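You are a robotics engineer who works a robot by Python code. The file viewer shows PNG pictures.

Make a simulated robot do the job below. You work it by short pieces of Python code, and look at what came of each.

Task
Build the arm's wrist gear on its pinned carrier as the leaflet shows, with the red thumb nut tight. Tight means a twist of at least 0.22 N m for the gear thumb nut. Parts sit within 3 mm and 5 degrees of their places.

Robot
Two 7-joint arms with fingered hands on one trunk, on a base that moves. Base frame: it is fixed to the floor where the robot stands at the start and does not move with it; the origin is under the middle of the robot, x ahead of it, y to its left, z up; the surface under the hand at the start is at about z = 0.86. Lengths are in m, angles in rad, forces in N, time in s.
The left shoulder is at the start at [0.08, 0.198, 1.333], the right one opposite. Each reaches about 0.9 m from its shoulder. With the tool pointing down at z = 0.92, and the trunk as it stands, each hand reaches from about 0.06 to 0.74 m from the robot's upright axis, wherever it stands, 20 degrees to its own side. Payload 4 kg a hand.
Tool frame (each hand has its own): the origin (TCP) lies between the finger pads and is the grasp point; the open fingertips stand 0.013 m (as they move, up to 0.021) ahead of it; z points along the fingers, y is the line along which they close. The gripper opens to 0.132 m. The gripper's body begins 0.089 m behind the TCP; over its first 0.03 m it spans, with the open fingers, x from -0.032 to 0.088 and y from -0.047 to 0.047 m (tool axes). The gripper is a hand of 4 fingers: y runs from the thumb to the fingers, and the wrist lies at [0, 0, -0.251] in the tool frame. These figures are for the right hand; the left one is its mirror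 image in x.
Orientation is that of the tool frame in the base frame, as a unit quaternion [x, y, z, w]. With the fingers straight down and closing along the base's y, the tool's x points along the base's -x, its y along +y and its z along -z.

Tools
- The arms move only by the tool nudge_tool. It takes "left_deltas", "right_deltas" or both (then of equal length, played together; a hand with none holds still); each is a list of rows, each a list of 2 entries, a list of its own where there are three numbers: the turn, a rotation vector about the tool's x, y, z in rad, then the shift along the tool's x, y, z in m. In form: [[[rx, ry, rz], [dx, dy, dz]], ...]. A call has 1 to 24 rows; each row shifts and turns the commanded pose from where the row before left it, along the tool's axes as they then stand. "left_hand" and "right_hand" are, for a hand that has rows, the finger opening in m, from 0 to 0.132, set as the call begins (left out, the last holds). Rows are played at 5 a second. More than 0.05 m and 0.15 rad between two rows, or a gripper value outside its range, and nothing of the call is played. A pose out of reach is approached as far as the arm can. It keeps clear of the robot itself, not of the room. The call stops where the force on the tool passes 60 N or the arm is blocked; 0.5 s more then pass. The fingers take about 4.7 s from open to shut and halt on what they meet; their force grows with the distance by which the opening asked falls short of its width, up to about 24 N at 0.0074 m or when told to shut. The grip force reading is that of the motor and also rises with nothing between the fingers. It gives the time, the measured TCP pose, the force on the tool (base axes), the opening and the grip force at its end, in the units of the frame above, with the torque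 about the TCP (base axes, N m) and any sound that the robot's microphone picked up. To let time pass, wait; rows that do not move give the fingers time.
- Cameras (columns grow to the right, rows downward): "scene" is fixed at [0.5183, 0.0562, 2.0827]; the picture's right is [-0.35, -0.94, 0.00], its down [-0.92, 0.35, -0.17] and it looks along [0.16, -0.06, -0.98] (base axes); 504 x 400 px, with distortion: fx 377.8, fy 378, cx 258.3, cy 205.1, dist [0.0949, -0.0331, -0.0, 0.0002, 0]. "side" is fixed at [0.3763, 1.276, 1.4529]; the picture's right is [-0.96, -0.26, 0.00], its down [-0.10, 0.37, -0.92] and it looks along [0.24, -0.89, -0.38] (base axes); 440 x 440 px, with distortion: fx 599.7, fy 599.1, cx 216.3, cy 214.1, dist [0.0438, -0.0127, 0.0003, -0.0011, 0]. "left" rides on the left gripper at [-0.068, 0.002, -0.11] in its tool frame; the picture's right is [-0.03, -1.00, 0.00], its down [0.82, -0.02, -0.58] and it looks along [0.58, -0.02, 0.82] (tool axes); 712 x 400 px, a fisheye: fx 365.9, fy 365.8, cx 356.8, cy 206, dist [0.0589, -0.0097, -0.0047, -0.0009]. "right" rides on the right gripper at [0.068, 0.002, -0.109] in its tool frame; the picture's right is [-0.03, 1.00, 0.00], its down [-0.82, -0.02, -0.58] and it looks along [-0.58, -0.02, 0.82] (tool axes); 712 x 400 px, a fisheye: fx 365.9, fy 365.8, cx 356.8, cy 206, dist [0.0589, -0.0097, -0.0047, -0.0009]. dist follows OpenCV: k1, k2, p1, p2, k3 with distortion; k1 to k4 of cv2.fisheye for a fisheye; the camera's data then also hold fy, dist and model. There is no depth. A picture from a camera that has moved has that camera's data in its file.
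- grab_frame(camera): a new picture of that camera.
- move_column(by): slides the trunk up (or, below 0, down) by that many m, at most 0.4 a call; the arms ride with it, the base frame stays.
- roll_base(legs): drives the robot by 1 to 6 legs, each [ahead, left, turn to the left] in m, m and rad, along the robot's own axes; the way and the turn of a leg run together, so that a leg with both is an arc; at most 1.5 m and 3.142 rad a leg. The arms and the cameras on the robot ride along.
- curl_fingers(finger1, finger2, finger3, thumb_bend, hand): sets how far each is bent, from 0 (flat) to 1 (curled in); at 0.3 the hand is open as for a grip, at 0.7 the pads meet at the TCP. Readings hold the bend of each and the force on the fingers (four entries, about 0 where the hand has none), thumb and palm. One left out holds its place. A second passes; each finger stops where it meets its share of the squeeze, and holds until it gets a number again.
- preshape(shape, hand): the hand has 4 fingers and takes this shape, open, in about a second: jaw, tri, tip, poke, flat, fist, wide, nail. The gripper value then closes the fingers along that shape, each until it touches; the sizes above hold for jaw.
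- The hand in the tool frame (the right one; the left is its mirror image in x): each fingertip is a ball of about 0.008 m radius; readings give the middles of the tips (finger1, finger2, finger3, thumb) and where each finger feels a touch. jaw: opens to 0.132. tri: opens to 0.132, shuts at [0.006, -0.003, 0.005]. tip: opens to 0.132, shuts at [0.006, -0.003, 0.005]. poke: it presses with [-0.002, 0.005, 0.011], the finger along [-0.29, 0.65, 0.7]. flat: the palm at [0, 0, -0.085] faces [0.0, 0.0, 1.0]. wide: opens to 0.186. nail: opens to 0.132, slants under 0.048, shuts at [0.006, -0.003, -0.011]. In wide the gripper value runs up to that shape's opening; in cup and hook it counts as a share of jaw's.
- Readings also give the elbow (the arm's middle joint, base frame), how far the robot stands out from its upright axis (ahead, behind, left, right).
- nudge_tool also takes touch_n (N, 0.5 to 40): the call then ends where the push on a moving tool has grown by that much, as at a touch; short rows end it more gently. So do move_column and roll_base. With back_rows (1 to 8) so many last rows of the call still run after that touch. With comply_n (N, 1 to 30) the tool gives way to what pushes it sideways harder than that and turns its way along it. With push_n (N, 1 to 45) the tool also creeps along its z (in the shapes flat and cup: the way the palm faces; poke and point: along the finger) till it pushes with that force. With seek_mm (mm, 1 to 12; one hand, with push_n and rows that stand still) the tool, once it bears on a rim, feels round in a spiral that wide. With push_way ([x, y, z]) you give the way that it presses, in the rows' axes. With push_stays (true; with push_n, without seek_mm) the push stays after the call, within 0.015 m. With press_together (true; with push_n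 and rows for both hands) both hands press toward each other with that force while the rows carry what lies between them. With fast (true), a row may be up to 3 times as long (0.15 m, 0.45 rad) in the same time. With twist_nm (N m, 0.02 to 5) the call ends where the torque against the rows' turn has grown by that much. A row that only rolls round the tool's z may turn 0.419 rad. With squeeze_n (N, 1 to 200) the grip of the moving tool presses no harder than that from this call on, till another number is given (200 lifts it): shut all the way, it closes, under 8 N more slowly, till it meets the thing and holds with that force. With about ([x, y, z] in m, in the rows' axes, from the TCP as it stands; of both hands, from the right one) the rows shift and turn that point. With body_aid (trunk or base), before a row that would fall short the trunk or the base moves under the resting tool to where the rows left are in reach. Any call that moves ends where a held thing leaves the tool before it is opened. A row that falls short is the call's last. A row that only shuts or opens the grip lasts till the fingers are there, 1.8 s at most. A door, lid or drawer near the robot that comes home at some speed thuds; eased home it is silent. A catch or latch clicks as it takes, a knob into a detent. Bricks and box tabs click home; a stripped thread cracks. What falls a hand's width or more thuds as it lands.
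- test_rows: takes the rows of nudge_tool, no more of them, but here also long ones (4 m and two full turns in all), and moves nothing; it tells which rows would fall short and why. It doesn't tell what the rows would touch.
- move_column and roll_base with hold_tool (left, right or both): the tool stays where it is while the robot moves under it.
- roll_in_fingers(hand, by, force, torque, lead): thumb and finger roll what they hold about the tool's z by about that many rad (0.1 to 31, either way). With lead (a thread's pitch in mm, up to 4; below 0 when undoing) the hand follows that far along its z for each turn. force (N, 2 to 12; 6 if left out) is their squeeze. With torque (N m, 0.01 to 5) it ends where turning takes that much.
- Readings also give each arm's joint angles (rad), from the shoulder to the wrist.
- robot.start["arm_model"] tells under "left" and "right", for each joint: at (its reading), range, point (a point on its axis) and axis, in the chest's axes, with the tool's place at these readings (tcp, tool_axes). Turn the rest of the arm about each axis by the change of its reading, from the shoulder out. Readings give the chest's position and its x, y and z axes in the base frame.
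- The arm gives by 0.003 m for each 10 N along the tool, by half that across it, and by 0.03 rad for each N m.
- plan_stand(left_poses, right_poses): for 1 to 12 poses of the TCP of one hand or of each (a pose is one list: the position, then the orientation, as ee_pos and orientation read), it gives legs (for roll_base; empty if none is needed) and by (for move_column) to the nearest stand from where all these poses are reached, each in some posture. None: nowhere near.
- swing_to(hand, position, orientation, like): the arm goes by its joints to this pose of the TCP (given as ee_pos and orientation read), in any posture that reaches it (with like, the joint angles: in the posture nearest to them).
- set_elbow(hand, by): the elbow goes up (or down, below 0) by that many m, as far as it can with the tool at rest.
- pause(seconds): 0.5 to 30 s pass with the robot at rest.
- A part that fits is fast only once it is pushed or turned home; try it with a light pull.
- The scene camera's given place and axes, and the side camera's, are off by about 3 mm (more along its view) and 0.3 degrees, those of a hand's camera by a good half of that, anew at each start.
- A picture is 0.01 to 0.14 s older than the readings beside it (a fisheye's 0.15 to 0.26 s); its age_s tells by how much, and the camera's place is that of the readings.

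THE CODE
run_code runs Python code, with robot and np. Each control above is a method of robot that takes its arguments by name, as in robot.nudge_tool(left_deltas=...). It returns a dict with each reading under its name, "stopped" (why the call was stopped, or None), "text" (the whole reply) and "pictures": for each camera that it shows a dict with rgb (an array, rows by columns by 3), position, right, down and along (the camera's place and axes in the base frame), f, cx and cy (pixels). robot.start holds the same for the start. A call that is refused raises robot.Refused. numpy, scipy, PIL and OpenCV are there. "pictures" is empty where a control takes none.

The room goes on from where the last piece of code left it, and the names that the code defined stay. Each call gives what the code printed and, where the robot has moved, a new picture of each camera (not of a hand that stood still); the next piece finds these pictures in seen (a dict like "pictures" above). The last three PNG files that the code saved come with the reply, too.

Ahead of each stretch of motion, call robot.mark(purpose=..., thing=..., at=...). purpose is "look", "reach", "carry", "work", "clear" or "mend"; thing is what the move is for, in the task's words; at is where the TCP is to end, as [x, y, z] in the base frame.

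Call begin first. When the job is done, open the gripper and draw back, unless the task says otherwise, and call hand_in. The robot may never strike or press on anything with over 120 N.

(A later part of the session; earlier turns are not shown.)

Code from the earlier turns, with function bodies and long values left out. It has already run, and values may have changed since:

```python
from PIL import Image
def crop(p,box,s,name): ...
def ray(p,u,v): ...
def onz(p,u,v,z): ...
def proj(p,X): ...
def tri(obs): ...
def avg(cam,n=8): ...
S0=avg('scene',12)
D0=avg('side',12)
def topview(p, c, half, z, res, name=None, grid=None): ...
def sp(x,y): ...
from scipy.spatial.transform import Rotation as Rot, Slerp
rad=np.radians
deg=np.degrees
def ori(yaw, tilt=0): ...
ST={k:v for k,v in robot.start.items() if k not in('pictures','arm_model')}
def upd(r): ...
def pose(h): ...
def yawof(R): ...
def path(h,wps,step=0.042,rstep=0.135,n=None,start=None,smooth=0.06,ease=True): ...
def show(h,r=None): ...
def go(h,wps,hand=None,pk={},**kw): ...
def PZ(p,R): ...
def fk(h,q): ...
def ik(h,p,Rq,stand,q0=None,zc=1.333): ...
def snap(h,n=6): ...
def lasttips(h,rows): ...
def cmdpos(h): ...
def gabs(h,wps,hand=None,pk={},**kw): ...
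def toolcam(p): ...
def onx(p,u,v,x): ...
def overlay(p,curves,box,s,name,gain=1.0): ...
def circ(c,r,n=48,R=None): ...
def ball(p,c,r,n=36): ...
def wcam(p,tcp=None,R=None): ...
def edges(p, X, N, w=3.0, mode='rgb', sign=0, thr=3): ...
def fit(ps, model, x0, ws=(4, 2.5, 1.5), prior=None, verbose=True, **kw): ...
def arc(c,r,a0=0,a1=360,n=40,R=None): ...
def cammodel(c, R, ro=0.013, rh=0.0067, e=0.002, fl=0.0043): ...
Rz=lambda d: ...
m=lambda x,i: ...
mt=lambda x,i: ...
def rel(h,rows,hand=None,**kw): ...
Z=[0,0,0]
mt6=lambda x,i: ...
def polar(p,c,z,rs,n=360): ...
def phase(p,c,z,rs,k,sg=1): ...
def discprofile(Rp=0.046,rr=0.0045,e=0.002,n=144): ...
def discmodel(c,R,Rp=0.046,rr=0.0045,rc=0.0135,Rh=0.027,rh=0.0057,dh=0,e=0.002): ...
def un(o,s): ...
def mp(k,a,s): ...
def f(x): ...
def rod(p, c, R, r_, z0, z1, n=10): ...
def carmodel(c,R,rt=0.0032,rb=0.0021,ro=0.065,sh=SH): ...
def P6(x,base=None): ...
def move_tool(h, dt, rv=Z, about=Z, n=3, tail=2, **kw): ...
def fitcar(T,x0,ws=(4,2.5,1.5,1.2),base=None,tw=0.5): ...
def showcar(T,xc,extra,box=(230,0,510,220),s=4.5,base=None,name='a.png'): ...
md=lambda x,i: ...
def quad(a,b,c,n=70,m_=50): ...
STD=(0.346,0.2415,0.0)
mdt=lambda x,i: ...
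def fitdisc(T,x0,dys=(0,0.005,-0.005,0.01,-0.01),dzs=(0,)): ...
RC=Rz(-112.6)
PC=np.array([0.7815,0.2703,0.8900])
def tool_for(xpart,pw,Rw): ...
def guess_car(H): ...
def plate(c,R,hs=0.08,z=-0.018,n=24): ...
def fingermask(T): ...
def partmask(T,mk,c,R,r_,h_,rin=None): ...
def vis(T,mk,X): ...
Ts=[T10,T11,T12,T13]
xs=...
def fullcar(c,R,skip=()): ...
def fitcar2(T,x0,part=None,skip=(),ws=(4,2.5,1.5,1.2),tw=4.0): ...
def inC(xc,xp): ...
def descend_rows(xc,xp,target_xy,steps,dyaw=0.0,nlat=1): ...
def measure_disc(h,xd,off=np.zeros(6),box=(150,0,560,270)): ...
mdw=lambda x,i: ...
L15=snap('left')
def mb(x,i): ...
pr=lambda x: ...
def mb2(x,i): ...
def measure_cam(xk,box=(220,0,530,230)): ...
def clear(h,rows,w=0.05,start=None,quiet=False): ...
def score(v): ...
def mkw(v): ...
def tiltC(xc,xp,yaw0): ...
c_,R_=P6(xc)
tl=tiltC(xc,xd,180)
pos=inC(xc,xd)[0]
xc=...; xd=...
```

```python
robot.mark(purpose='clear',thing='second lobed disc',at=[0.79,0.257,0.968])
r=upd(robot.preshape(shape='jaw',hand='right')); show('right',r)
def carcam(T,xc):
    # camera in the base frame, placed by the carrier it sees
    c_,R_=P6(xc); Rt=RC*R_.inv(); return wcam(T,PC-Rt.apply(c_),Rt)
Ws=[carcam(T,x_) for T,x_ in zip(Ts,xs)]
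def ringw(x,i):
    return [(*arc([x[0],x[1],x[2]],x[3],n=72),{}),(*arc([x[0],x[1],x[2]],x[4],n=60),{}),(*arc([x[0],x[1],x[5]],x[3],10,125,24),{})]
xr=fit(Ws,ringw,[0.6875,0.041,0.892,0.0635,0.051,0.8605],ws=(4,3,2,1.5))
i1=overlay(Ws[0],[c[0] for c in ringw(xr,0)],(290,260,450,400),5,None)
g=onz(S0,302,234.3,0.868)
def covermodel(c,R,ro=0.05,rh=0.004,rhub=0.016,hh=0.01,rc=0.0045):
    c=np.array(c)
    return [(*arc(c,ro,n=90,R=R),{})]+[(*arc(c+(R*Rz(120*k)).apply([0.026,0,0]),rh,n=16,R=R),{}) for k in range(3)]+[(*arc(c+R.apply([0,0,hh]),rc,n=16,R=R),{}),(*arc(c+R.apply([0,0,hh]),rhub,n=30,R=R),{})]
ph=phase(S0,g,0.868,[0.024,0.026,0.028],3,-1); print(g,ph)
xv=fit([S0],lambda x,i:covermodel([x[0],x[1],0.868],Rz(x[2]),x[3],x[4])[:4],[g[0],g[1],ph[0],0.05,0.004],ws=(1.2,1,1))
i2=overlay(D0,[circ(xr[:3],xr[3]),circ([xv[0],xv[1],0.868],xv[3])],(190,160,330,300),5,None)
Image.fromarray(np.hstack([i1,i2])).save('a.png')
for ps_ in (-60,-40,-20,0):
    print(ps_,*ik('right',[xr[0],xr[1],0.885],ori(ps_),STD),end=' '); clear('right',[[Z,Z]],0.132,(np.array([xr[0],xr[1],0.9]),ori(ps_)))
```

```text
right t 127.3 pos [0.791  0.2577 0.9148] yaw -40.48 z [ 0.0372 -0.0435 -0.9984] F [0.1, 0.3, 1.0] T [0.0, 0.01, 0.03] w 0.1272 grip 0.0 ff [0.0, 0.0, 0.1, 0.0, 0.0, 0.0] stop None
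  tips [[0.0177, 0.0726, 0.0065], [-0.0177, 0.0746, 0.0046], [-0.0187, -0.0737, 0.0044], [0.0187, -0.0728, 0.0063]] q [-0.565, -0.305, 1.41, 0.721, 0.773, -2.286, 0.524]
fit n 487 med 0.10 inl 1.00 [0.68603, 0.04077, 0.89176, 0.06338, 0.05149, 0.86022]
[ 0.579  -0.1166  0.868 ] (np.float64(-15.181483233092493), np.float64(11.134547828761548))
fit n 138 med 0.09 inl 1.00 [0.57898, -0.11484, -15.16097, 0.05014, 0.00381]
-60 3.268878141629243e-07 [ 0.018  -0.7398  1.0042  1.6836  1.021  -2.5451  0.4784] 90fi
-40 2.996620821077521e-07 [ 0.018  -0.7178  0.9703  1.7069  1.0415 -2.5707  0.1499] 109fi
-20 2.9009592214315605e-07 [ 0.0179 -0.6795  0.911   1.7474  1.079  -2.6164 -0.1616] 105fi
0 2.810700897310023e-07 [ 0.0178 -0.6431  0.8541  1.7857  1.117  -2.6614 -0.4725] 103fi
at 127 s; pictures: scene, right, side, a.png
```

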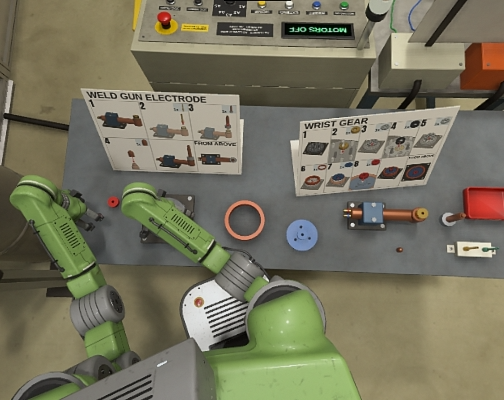

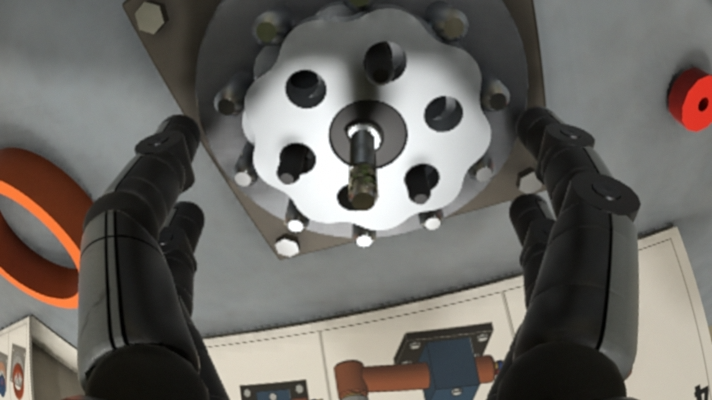

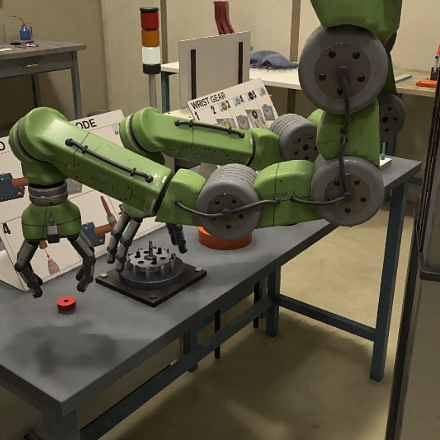

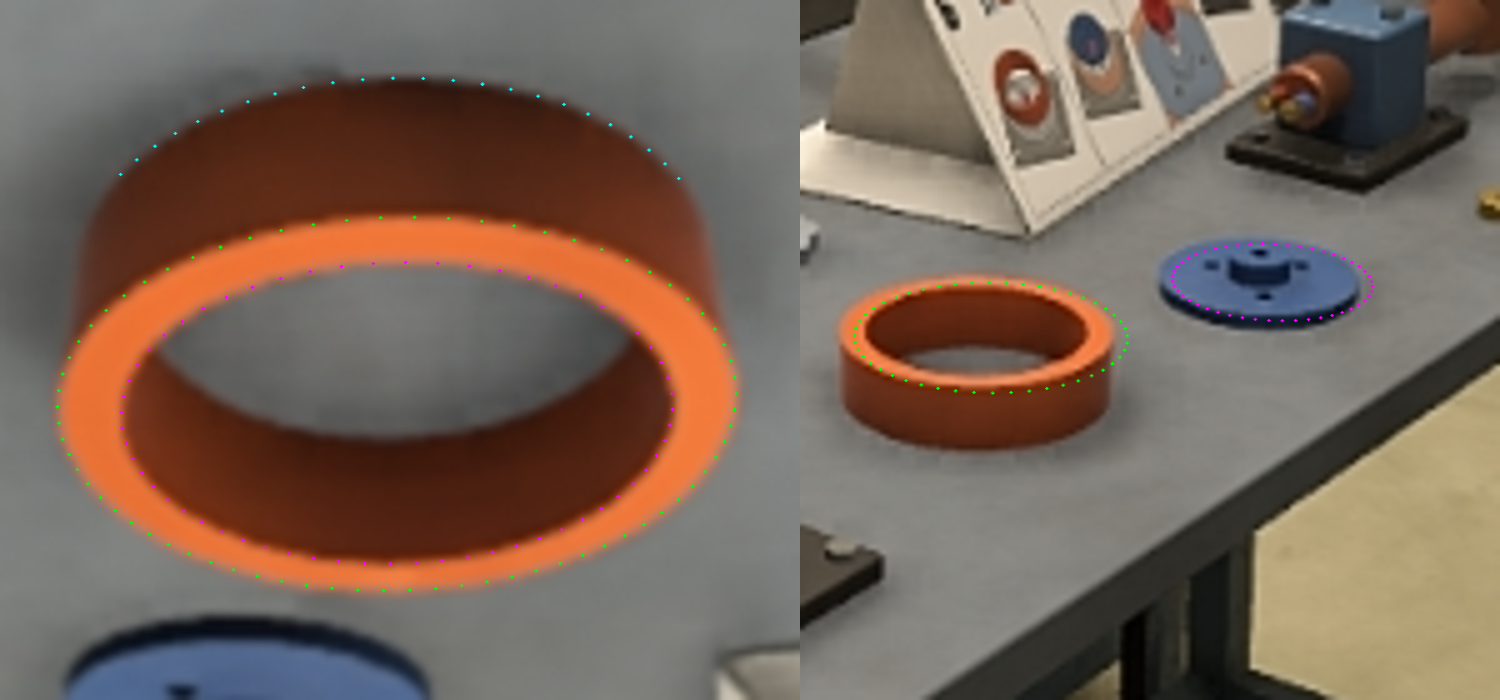

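```python
cR=cmdpos('right'); RR=pose('right')[1]; Rg=ori(-40); tg=np.array([xr[0],xr[1],0.911])
rows=path('right',[(cR+[0,0,0.058],RR),([0.745,0.16,0.97],Rg),(tg+[0.004,0.008,0.022],Rg),(tg,Rg)],start=(cR,RR),step=0.03,smooth=0.04)
t=robot.test_rows(right_deltas=rows+[[Z,[0,0,0.027]]])['text']; print(len(rows),t)
if t.startswith('every') and clear('right',rows,0.132,(cR,RR))>0.02:
    robot.mark(purpose='reach',thing='orange ring',at=[xr[0],xr[1],0.885])
    r=rel('right',rows+[[Z,Z]]*2,squeeze_n=24)
    H35=snap('right',4); T35=toolcam(H35)
    def ringt(x,i):
        c_,R_=P6([x[0],x[1],x[2],0,x[3],x[4]]); return [(*arc(c_,0.0634,n=120,R=R_),{}),(*arc(c_,0.0515,n=100,R=R_),{}),(*arc(c_+R_.apply([0,0,-0.0315]),0.0515,-65,65,30,R=R_),{})]
    def fitring(T,x0,ws=(10,7,4,2,1.5)):
        mk=fingermask(T); V=[vis(T,mk,X) for X,N,o in ringt(x0,0)]
        x=fit([T],lambda x,i:[(X[v],N[v],o) for (X,N,o),v in zip(ringt(x,0),V)],x0,ws=ws,mode=[1,0,-1],thr=6); return x
    xg=fitring(T35,[0,0,0.019,0,0])
    overlay(T35,[c[0] for c in ringt(xg,0)],(100,0,610,340),2.6,'a.png')
```

```text
12 every row is in reach
right fingertips at the last pose, as now bent (base frame): [[0.719, 0.108, 0.878], [0.747, 0.086, 0.879], [0.651, -0.027, 0.879], [0.624, -0.003, 0.878]]
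108fi 122fi 129fi 131fi 131fi 132fi 130fi 128fi 125fi 123fi 117fi 112fi
right t 130.5 pos [0.686  0.0396 0.9119] yaw -40.35 z [ 0.0043 -0.0058 -1.    ] F [-0.7, -0.1, -0.2] T [0.01, -0.02, -0.01] w 0.1312 grip 0.2 ff [0.0, 0.1, 0.1, 0.0, 0.0, 0.0] stop None
  tips [[0.0177, 0.0726, 0.0065], [-0.0177, 0.0746, 0.0046], [-0.0187, -0.0737, 0.0044], [0.0182, -0.0739, 0.0051]] q [0.007, -0.976, 1.382, 1.527, 0.977, -2.498, 0.112]
   {'left_mean force': [0.25, 0.15, 0.13], 'right_mean force': [-0.14, -0.18, 0.0], "right joints allow a turn about the tool's z of": [2.967, -3.316]}
fit n 231 med 0.33 inl 0.71 [0.00163, 0.00105, 0.02091, 0.32796, -0.3891]
at 130 s; pictures: scene, right, side, a.png
```

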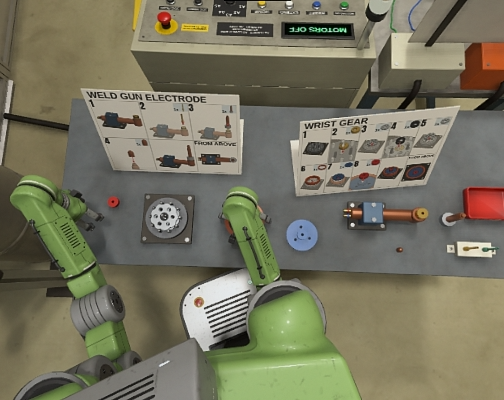

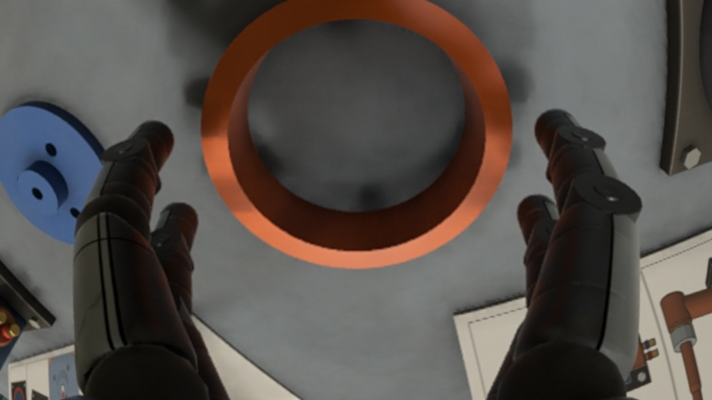

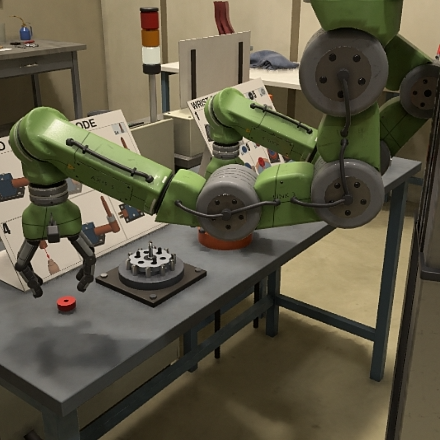

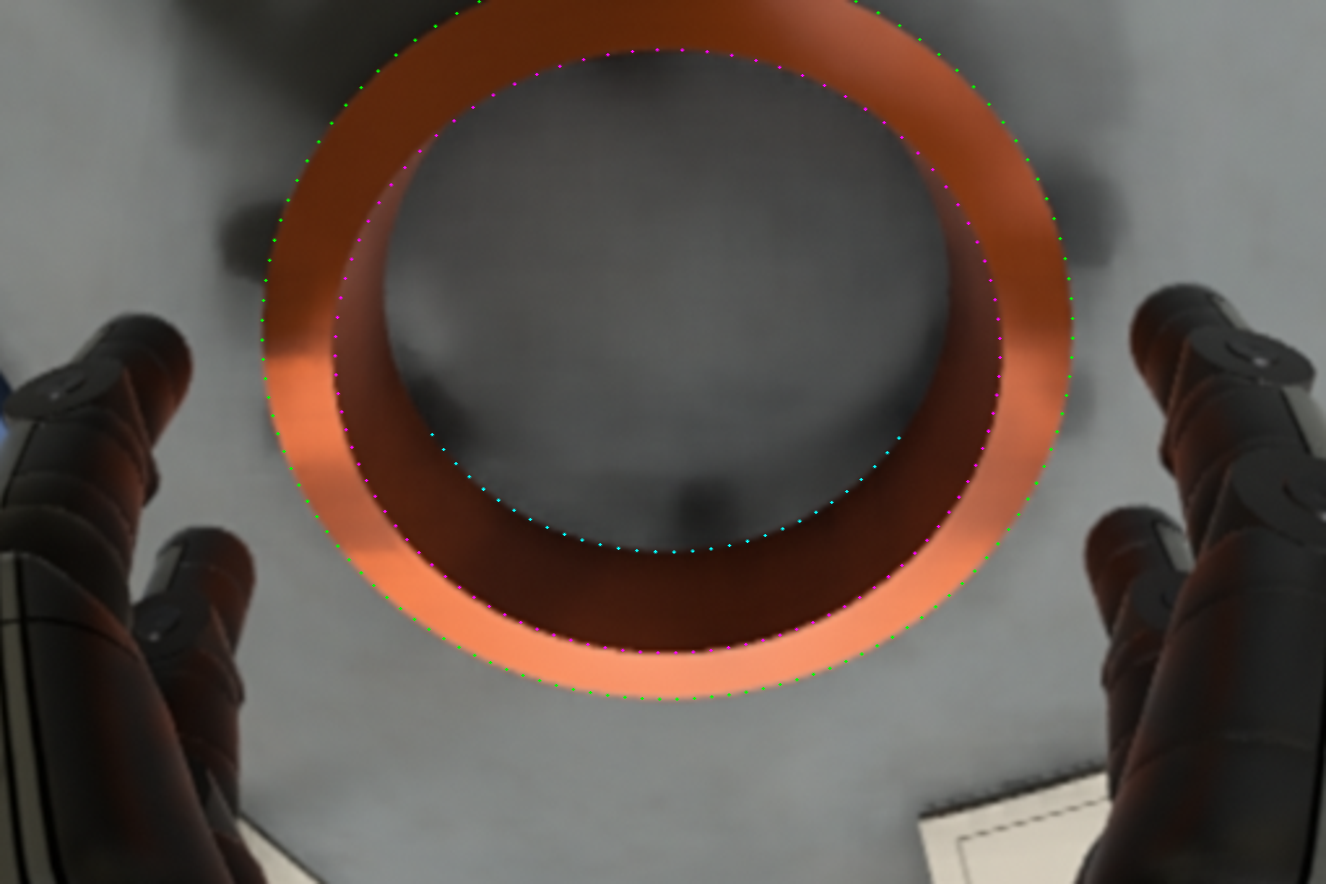

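```python
r=move_tool('right',[0.0016,0.0008,0.028],[rad(0.2),rad(-0.35),0],Z,n=4,tail=0)
if max(ST['right_finger forces'])<1.5:
    r=rel('right',[[Z,Z]]*6,hand=0.100)
    ff=np.array(ST['right_finger forces'])
    if ff[[0,1,2,4]].min()>3:
        robot.mark(purpose='carry',thing='orange ring',at=[0.7815,0.2703,0.915])
        r=rel('right',[[Z,[0,0,-k]] for k in (0.002,0.005,0.007,0.005,0,0)])
H36=snap('right',4); T36=toolcam(H36); xg=fitring(T36,[0,0,-0.007,0,0])
overlay(T36,[c[0] for c in ringt(xg,0)],(100,0,610,360),2.6,'a.png')
```

```text
right t 131.6 pos [0.6861 0.0428 0.884 ] yaw -40.49 z [ 0.0031 -0.0033 -1.    ] F [-0.4, -0.6, -1.0] T [0.03, 0.02, 0.0] w 0.1312 grip 0.1 ff [0.0, 0.1, 0.1, 0.1, 0.0, 0.1] stop None
  tips [[0.0177, 0.0726, 0.0065], [-0.0177, 0.0746, 0.0046], [-0.0187, -0.0737, 0.0044], [0.0182, -0.0739, 0.0051]] q [-0.003, -0.922, 1.272, 1.531, 0.902, -2.396, 0.047]
   {"right joints allow a turn about the tool's z of": [3.142, -3.316]}
right t 133.5 pos [0.6858 0.0424 0.8845] yaw -40.39 z [ 0.0049 -0.004  -1.    ] F [-0.4, 0.0, 2.9] T [-0.02, 0.03, 0.02] w 0.1185 grip 24.4 ff [21.6, 21.4, 20.1, 0.0, 22.8, 0.0] stop None
  tips [[0.0176, 0.0653, 0.0059], [-0.0183, 0.0647, 0.0062], [-0.0181, -0.0653, 0.0061], [0.0186, -0.0658, 0.0057]] q [-0.002, -0.923, 1.274, 1.532, 0.904, -2.398, 0.045]
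   {'left_mean force': [0.05, -0.07, 0.13], 'right_mean force': [-0.14, -0.14, 1.54], 'right_touch': [[0.018, 0.0595, 0.0058], [-0.0176, 0.0597, 0.0068], [-0.0184, -0.0606, 0.0039], [0.0176, -0.0605, -0.0007]], "right joints allow a turn about the tool's z of": [3.142, -3.316]}
right t 134.9 pos [0.6843 0.0421 0.9035] yaw -40.49 z [ 0.0042 -0.0058 -1.    ] F [-0.3, -0.5, -2.5] T [-0.04, -0.01, 0.02] w 0.1184 grip 24.1 ff [21.9, 21.6, 20.5, 0.1, 22.9, 0.0] stop None
  tips [[0.0176, 0.0653, 0.0059], [-0.0183, 0.0647, 0.0062], [-0.0181, -0.0653, 0.0061], [0.0198, -0.0657, 0.0065]] q [0.0, -0.967, 1.351, 1.531, 0.948, -2.459, 0.091]
   {'left_mean force': [-0.54, -0.29, 0.2], 'right_mean force': [-0.22, -0.1, -3.26], 'right_touch': [[0.0176, 0.0604, 0.0061], [-0.0185, 0.0601, 0.0055], [-0.0188, -0.0605, 0.0041], [0.0184, -0.0597, -0.0007]], "right joints allow a turn about the tool's z of": [2.967, -3.316]}
fit n 169 med 0.30 inl 0.85 [-0.00027, 0.00072, -0.00728, 0.65943, -0.13897]
at 135 s; pictures: scene, right, side, a.png
```

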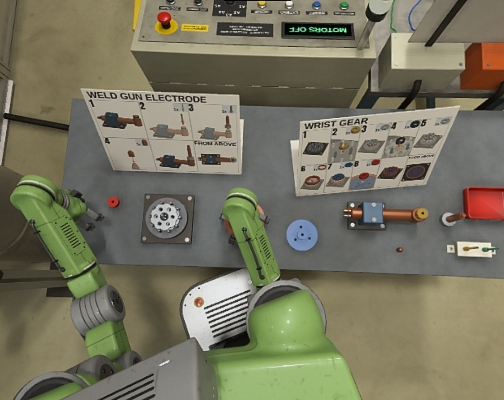

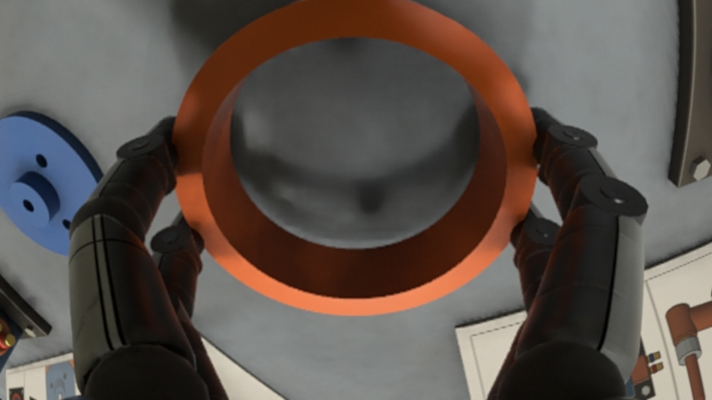

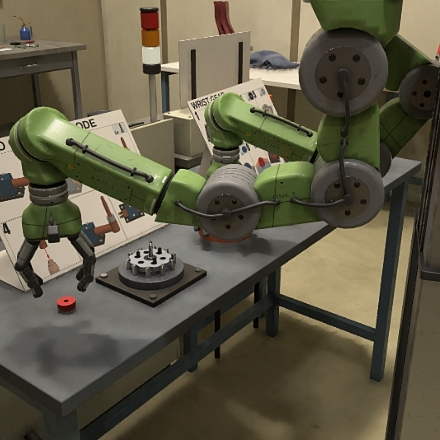

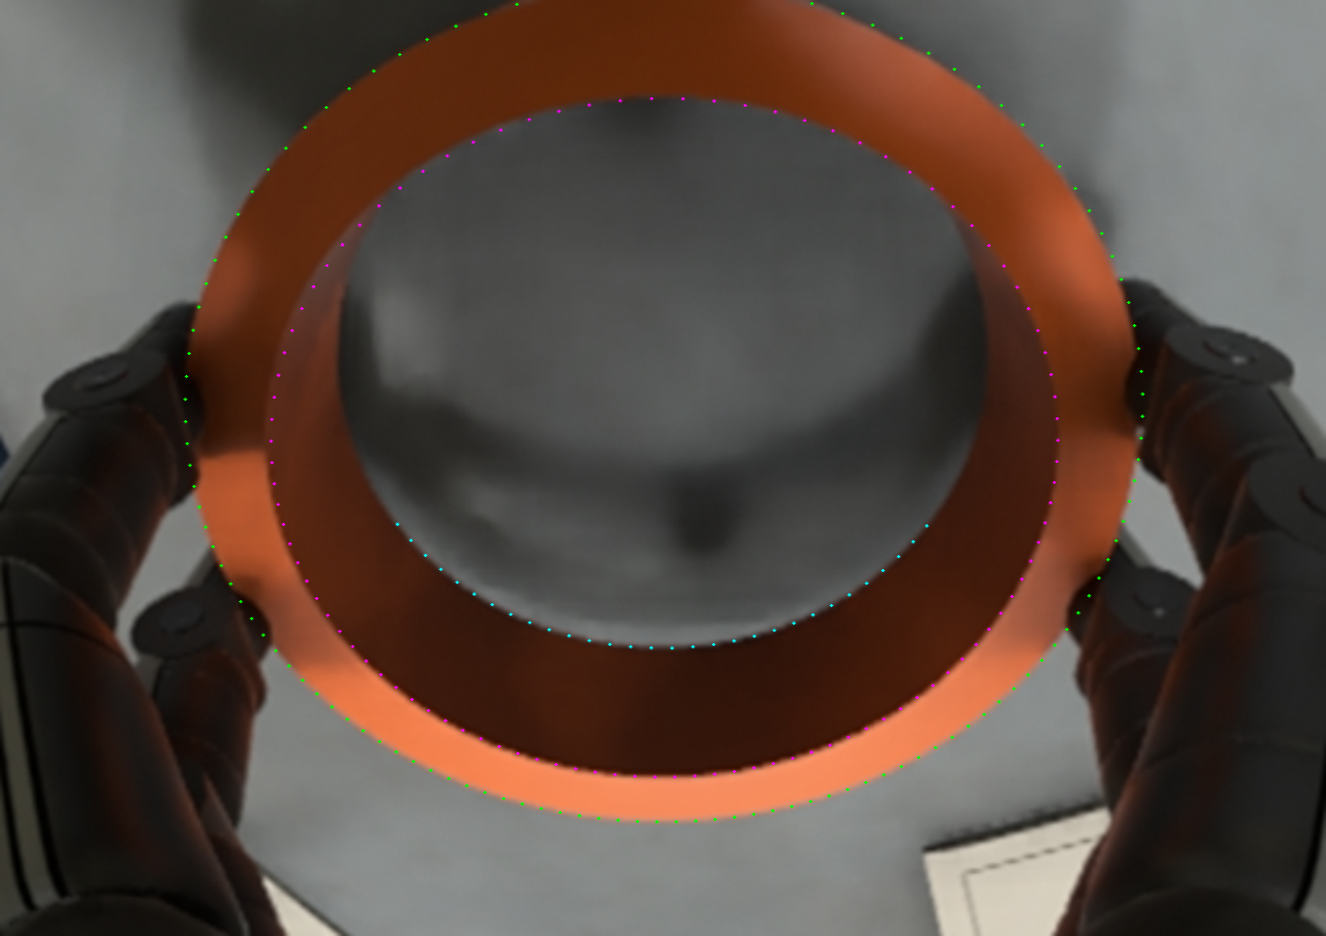

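```python
cR=cmdpos('right'); RR=pose('right')[1]; Rg=RR*Rot.from_rotvec([rad(-0.45),rad(0.3),0]); tg=np.array([PC[0],PC[1],0.9425])
rows=path('right',[(cR+[0.005,0.015,0.05],RR),([0.725,0.135,0.982],Rg),(tg+[-0.004,-0.01,0.04],Rg),(tg,Rg)],start=(cR,RR),step=0.026,smooth=0.04)
t=robot.test_rows(right_deltas=rows+[[Z,[0,0,0.028]]])['text']; print(len(rows),t)
def measure_ring(xg):
    H=snap('right',5); T=toolcam(H); xg=fitring(T,xg,(4,2,1.5)); g=guess_car(H); x6_=np.r_[xg[:3],0,xg[3:]]
    xc=fitcar2(T,g,(*P6(x6_),0.0645,0.0315,0.0508),ws=(6,4,2.5,1.5,1.2)); c_,R_=P6(x6_); xb_=np.r_[c_+R_.apply([0,0,-0.0315]),x6_[3:]]
    print('ring bottom in carrier',inC(xc,xb_)[0],'tilt',xg[3:]-xc[4:],'off',xc-g)
    overlay(T,[T['carpts'],np.vstack([c[0] for c in ringt(xg,0)])],(130,0,590,330),2.9,'a.png',1.2); return H,T,xg,xb_,xc
if t.startswith('every'):
    r=rel('right',rows+[[Z,Z]]*2)
    H37,T37,xg,xb_,xc=measure_ring(xg)
```

```text
14 every row is in reach
right fingertips at the last pose, as now bent (base frame): [[0.809, 0.332, 0.908], [0.836, 0.309, 0.908], [0.752, 0.209, 0.907], [0.724, 0.233, 0.907]]
right t 138.6 pos [0.7815 0.2701 0.9429] yaw -40.13 z [ 0.0038 -0.0014 -1.    ] F [-0.5, -0.5, -3.6] T [-0.02, -0.01, 0.0] w 0.1184 grip 24.0 ff [21.8, 22.0, 21.5, 0.1, 22.3, 0.0] stop None
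  tips [[0.0176, 0.0653, 0.0059], [-0.0178, 0.0643, 0.0068], [-0.0181, -0.0653, 0.0061], [0.0176, -0.0662, 0.0063]] q [-0.569, -0.262, 1.34, 0.855, 0.981, -2.499, 0.686]
   {'left_mean force': [0.12, 0.43, -0.17], 'right_mean force': [0.24, -0.12, -3.48], 'right_touch': [[0.0178, 0.059, 0.006], [-0.018, 0.0601, 0.006], [-0.0184, -0.0608, 0.0037], [0.0185, -0.0598, -0.0017]], "right joints allow a turn about the tool's z of": [2.443, -4.014]}
fit n 153 med 0.30 inl 0.82 [-0.00023, 0.00061, -0.00723, 0.45968, -0.17513]
fit n 217 med 0.27 inl 0.79 [0.00111, 0.00037, 0.05185, -72.27373, 0.12731, 0.2059]
ring bottom in carrier [0.0005 0.0013 0.0276] tilt [ 0.3324 -0.381 ] off [ 0.0008  0.0003 -0.001   0.1936  0.0487 -0.0094]
at 139 s; pictures: scene, right, side, a.png
```

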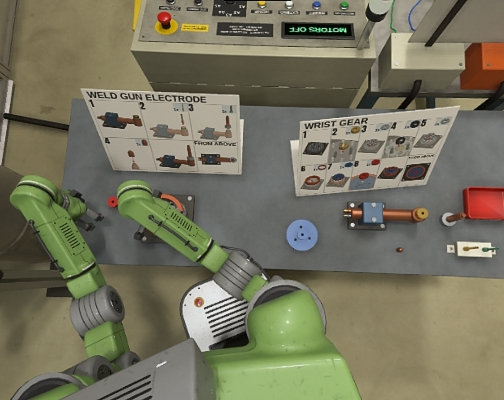

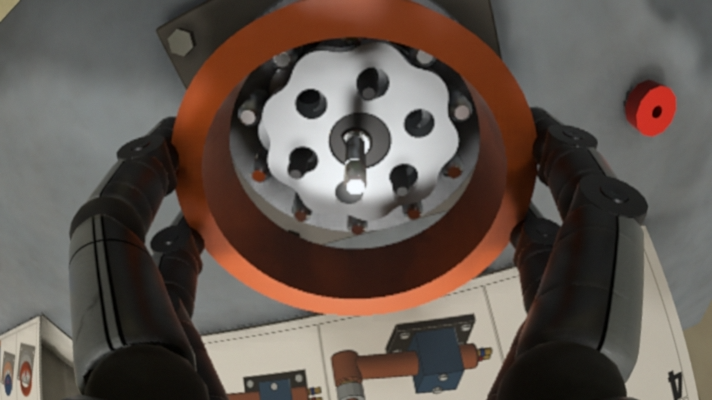

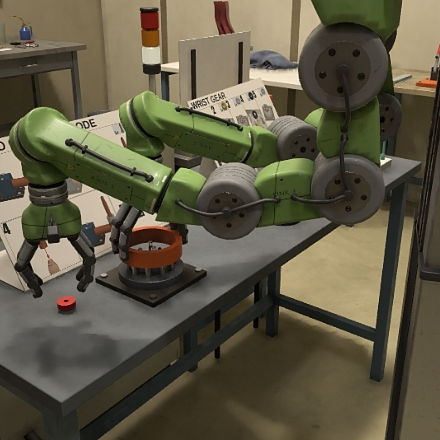

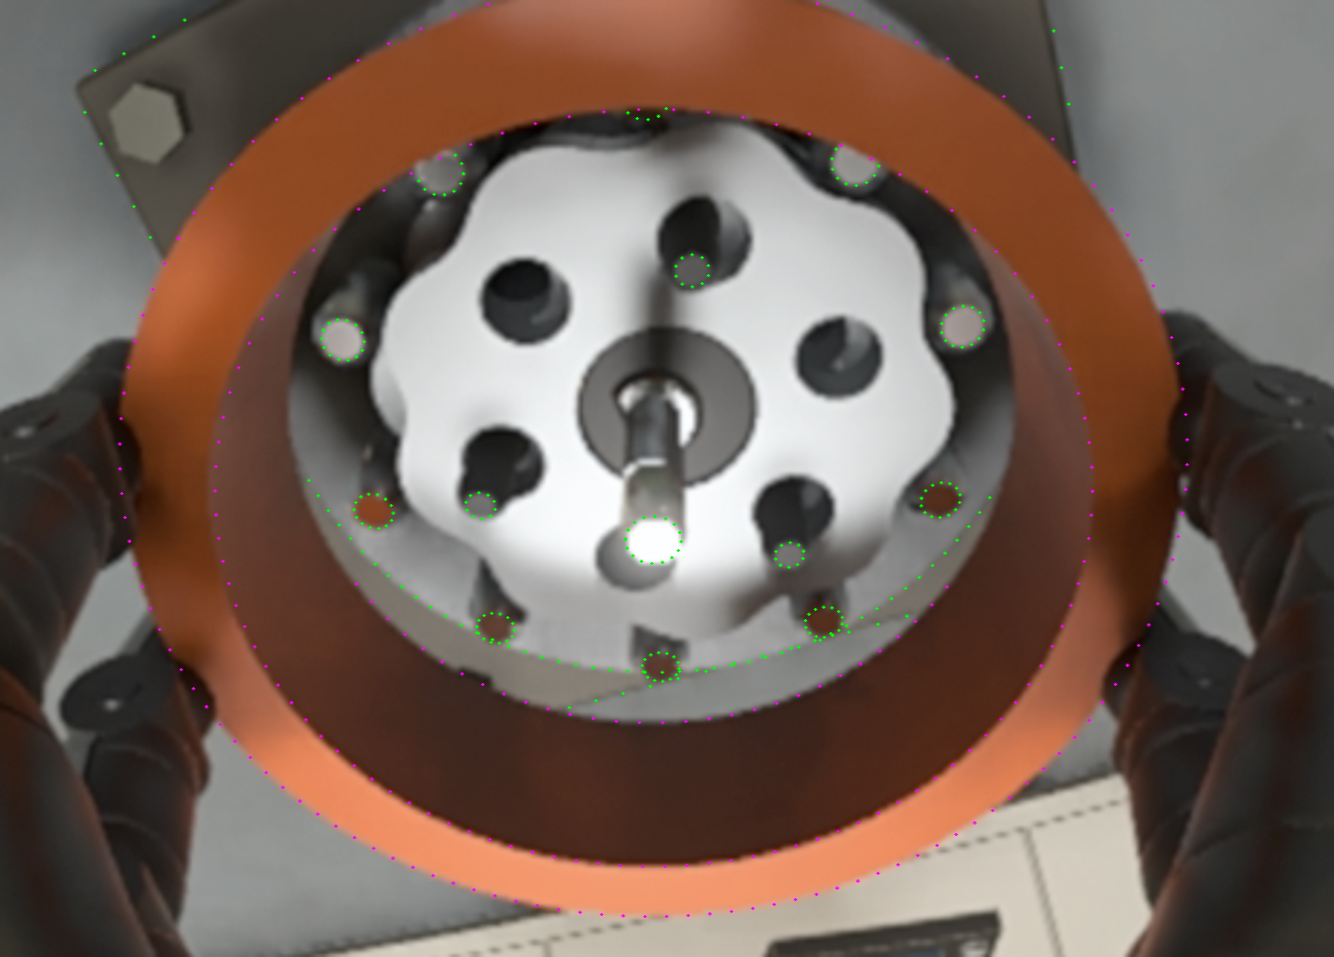

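```python
r=rel('right',descend_rows(xc,xb_,[0,0],[0.002,0.002]+[0.0015]*4+[0.003]*5+[0.001]*6,nlat=2),touch_n=5)
H38,T38,xg,xb_,xc=measure_ring(xg)
```

```text
right t 142.4 pos [0.7793 0.2716 0.9138] yaw -40.13 z [ 0.0031 -0.0033 -1.    ] F [0.7, 0.5, -3.7] T [-0.06, 0.02, 0.06] w 0.1184 grip 24.4 ff [21.7, 22.0, 21.5, 0.0, 22.3, 0.1] stop stopped in row 17 (right hand): the force on the tool changed by as much as was asked; the commanded pose now lies on the row's line, as far along as the tool got
  tips [[0.0176, 0.0653, 0.0059], [-0.0178, 0.0643, 0.0068], [-0.0181, -0.0653, 0.0061], [0.0176, -0.0662, 0.0063]] q [-0.576, -0.251, 1.251, 0.885, 0.911, -2.407, 0.625]
   {'right_touch': [[0.0179, 0.0597, 0.0058], [-0.0174, 0.0596, 0.0066], [-0.0175, -0.0609, 0.0034], [0.0183, -0.06, -0.0025]], "right joints allow a turn about the tool's z of": [2.443, -4.014], 'stopped in row 17 (right hand)': "the force on the tool changed by as much as was asked; the commanded pose now lies on the row's line, as far along as the tool got"}
fit n 142 med 0.20 inl 0.82 [-0.00033, 0.00055, -0.00746, 0.50307, 0.12988]
fit n 95 med 0.23 inl 0.82 [-0.00147, -0.0006, 0.02405, -72.38851, 0.1572, -0.08962]
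ring bottom in carrier [-0.0012 -0.0009  0.    ] tilt [0.3459 0.2195] off [ 0.0009 -0.001   0.0002  0.0788  0.1862 -0.3443]
at 142 s; pictures: scene, right, side, a.png
```

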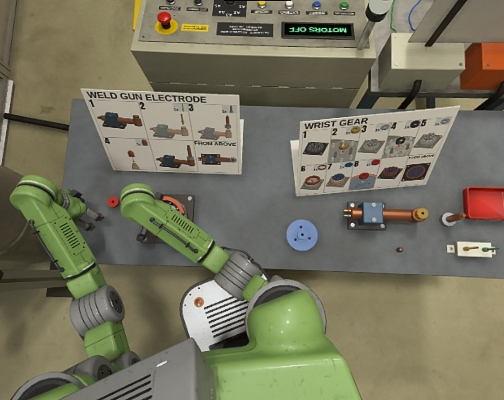

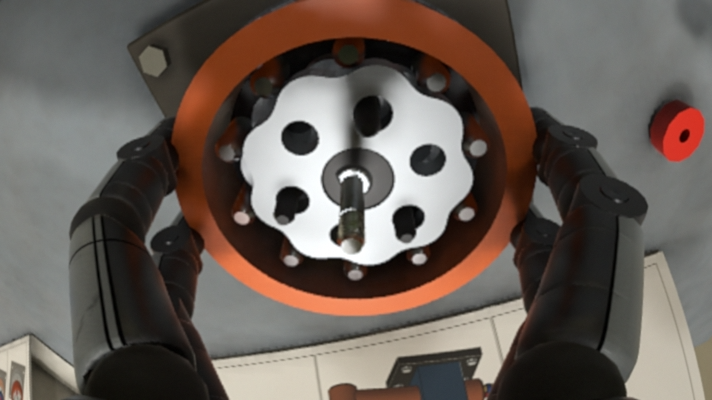

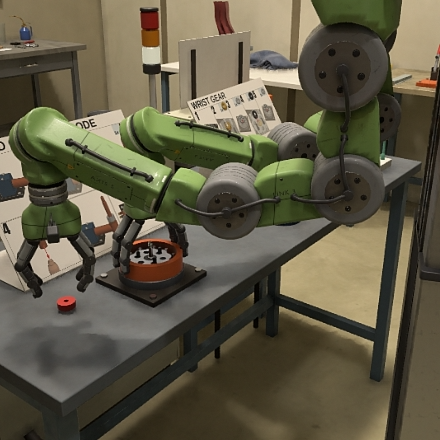

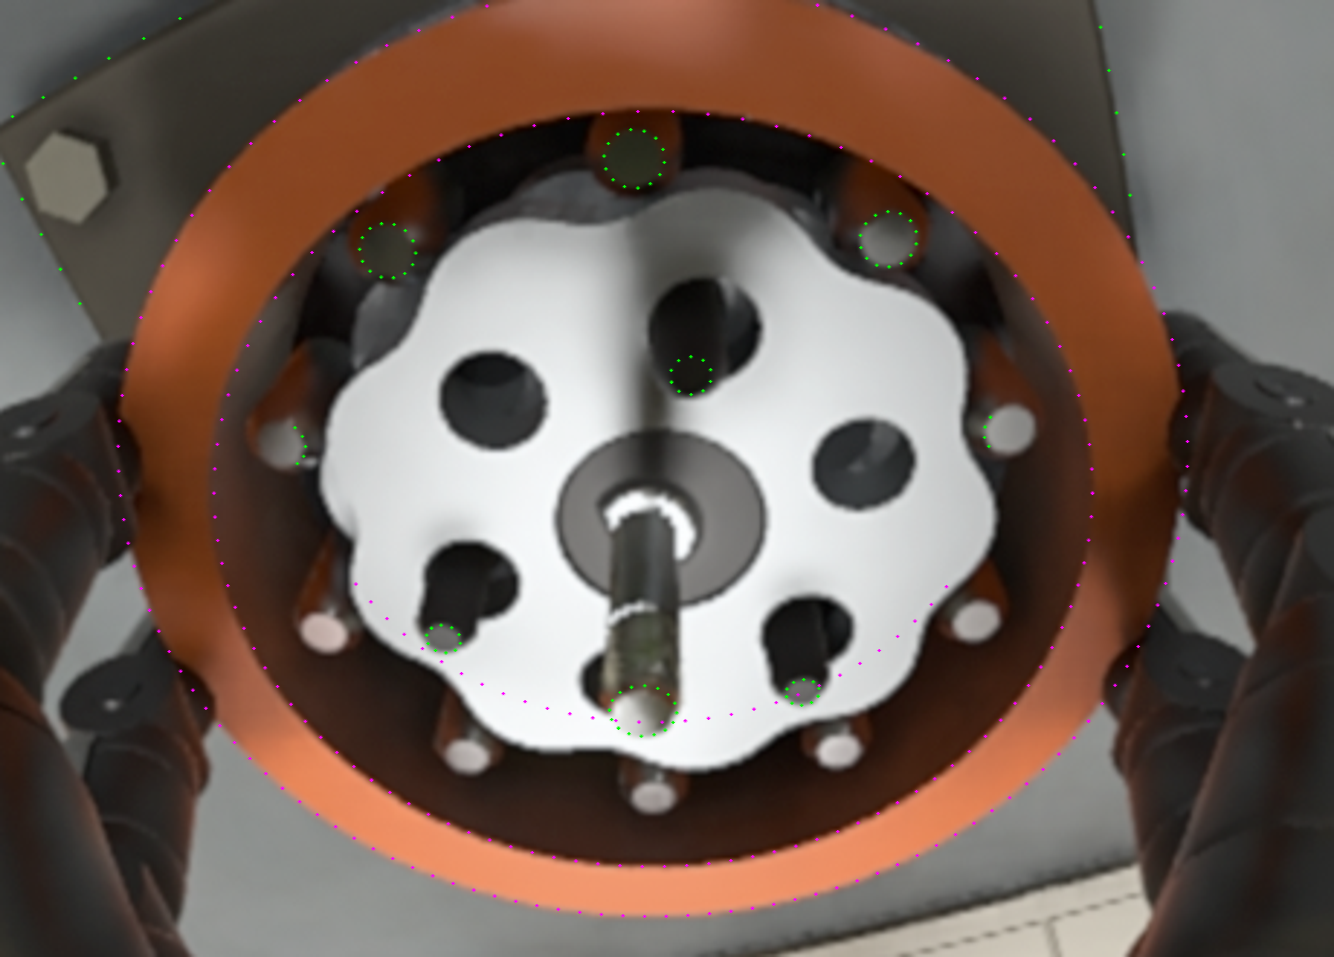

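```python
c_,R_=P6(xc)
r=rel('right',[[Z,R_.apply([0.0009,0.0007,0.0])],[Z,R_.apply([0,0,-0.0005])],[Z,Z],[Z,Z]])
H39,T39,xg,xb_,xc=measure_ring(xg)
# the cover, from the pictures taken beside it
Wv=[wcam(H35),wcam(H36)]
overlay(H35,[],(0,85,130,260),5,'b.png',1.2)
```

```text
right t 143.7 pos [0.7788 0.2701 0.9138] yaw -40.24 z [ 0.0031 -0.0033 -1.    ] F [-0.1, 0.6, -1.9] T [-0.06, 0.03, -0.04] w 0.1184 grip 23.9 ff [21.8, 21.8, 21.4, 0.0, 22.4, 0.0] stop None
  tips [[0.0176, 0.0653, 0.0059], [-0.0178, 0.0643, 0.0068], [-0.0181, -0.0653, 0.0061], [0.0176, -0.0662, 0.0063]] q [-0.572, -0.253, 1.251, 0.887, 0.911, -2.409, 0.621]
   {'left_mean force': [-0.13, 0.05, -0.3], 'right_mean force': [-0.76, 0.51, -1.3], 'right_touch': [[0.0169, 0.0605, 0.0055], [-0.0182, 0.0601, 0.006], [-0.0177, -0.0609, 0.0037], [0.0179, -0.06, -0.0021]], "right joints allow a turn about the tool's z of": [2.443, -4.014]}
fit n 147 med 0.20 inl 0.80 [-0.00033, 0.00054, -0.00742, 0.47211, 0.09903]
fit n 99 med 0.20 inl 0.86 [-0.00064, 0.00051, 0.02415, -72.38318, 0.19544, -0.00185]
ring bottom in carrier [ 0.0001 -0.0004  0.0001] tilt [0.2767 0.1009] off [ 0.0012 -0.0014  0.0003 -0.0235  0.2242 -0.2565]
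at 144 s; pictures: scene, side, a.png, b.png
```

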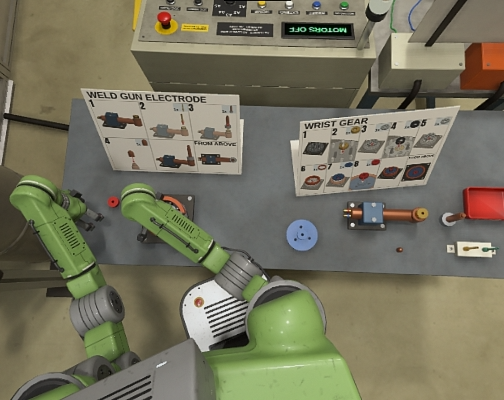

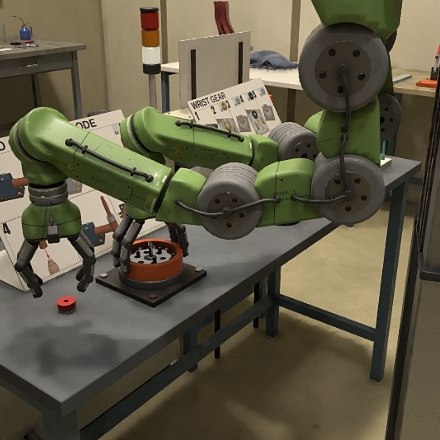

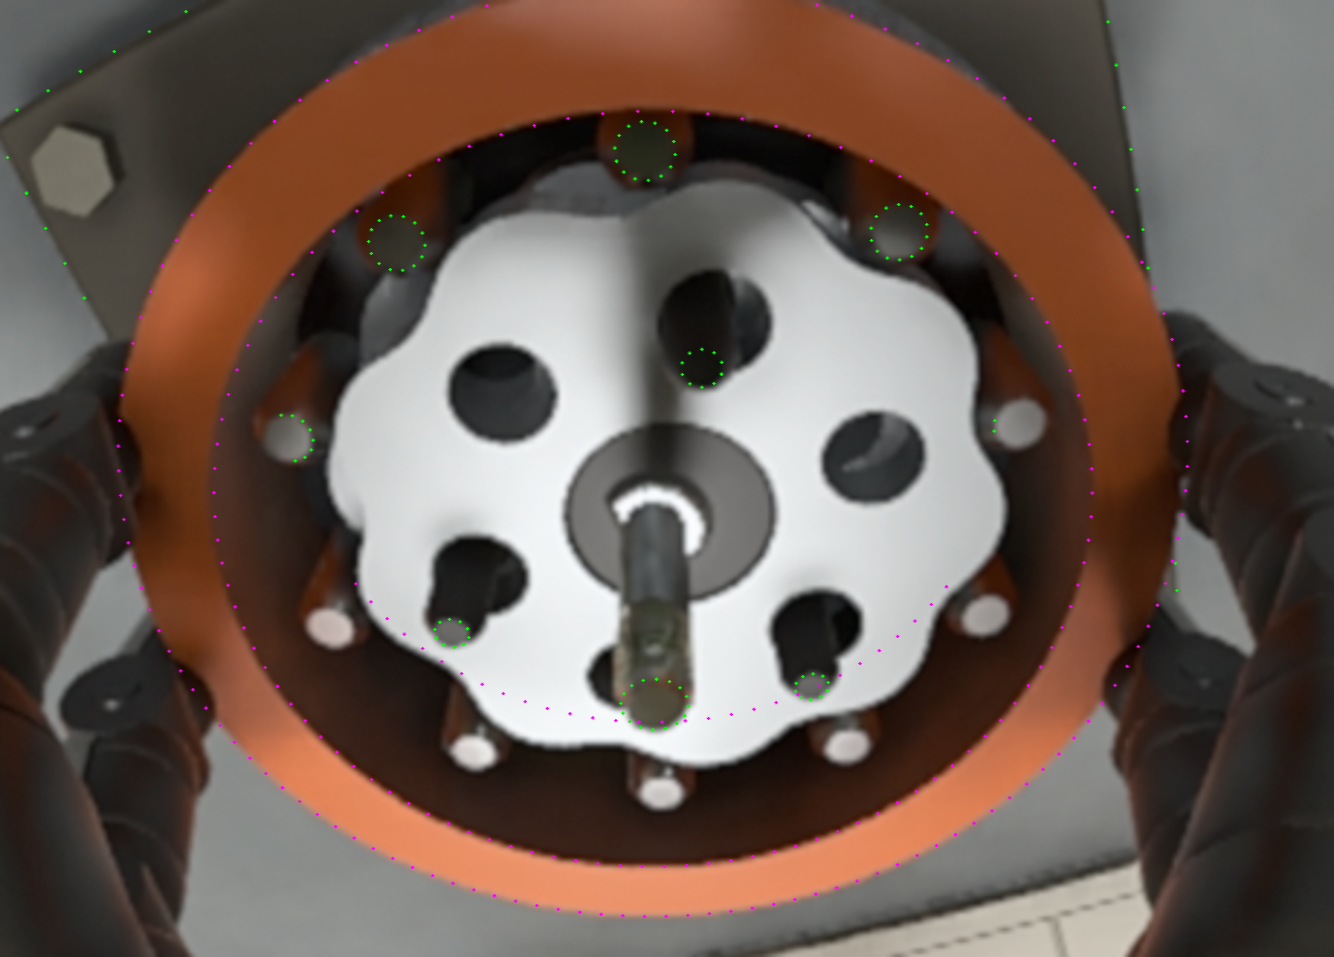

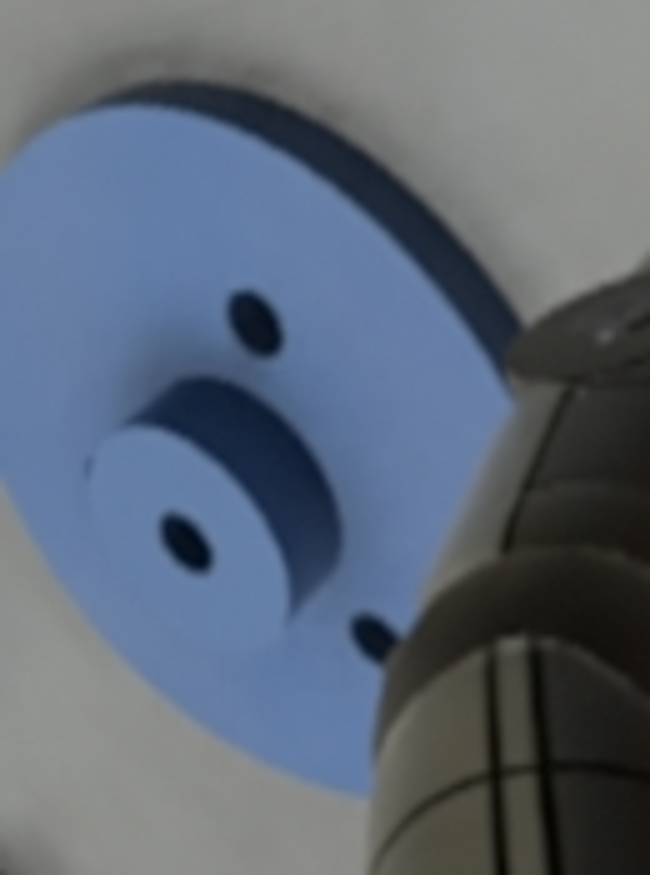

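```python
robot.mark(purpose='clear',thing='orange ring',at=[0.779,0.270,0.968])
r=rel('right',[[Z,Z]]*4,hand=0.132)
def coverw(x,i):
    c=np.array([x[0],x[1],x[2]])+(np.array([x[11],x[12],x[13]]) if i else 0); R=Rz(x[3]); a=deg(np.arctan2(*(Wv[i]['position']-c)[1::-1]))
    return covermodel(c,R,x[4],x[5],x[6],x[7],x[8])+[(*arc(c,x[6],a-65,a+65,20),{}),(*arc(c-[0,0,x[9]],x[4],a-30,a+55,20),{})]
x0=[0.579,-0.115,0.868,-15.2,0.05,0.0042,0.015,0.012,0.0045,0.008,0,0,0,0]
mkv=[fingermask(toolcam(H)) for H in (H35,H36)]; Vv=[[vis(W,mk,X) for X,N,o in coverw(x0,i)] for i,(W,mk) in enumerate(zip(Wv,mkv))]
mv=lambda x,i:[(X[v],N[v],o) for (X,N,o),v in zip(coverw(x,i),Vv[i]) if v.sum()>1]
xv=fit(Wv,mv,x0,ws=(5,4,2.5,1.5),thr=4,prior=lambda x:[(x[4]-0.0501)/0.0001,x[10],x[11]/0.001,x[12]/0.001,x[13]/0.001])
overlay(Wv[0],[c[0] for c in mv(xv,0)],(0,85,130,260),5,'b.png',1.2)
WL=wcam(L15); g=onz(WL,345.7,209.5,0.875)
mn=lambda x,i:[(*arc([x[0],x[1],0.875],x[2],n=60),{}),(*arc([x[0],x[1],0.875],x[3],n=20),{})]
xn=fit([WL],mn,[g[0],g[1],0.017,0.004])
i1=overlay(WL,[c[0] for c in mn(xn,0)],(305,160,385,240),8,None); i2=overlay(H39,[],(632,90,712,170),8,None)
Image.fromarray(np.hstack([i1,i2])).save('a.png')
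```

```text
right t 145.5 pos [0.78   0.2706 0.9143] yaw -40.13 z [ 0.0038 -0.0014 -1.    ] F [-1.0, -0.3, -0.5] T [0.01, 0.02, -0.02] w 0.1317 grip 0.0 ff [0.0, 0.0, 0.0, 0.0, 0.0, 0.0] stop None
  tips [[0.0179, 0.0739, 0.0044], [-0.0181, 0.0735, 0.0058], [-0.018, -0.0737, 0.0052], [0.019, -0.0745, 0.0047]] q [-0.572, -0.255, 1.25, 0.89, 0.909, -2.403, 0.618]
   {'left_mean force': [0.07, 0.08, -0.11], 'right_mean force': [-0.19, 0.07, -0.14], "right joints allow a turn about the tool's z of": [2.443, -4.014]}
fit n 220 med 0.17 inl 0.98 [0.57883, -0.11334, 0.86984, -14.9199, 0.05011, 0.00414, 0.01581, 0.01178, 0.00406, 0.00756, -0.0, -0.001, 0.00148, 0.00127]
fit n 80 med 0.20 inl 0.99 [0.8917, 0.41519, 0.01677, 0.0038]
at 146 s; pictures: scene, right, side, b.png, a.png
```

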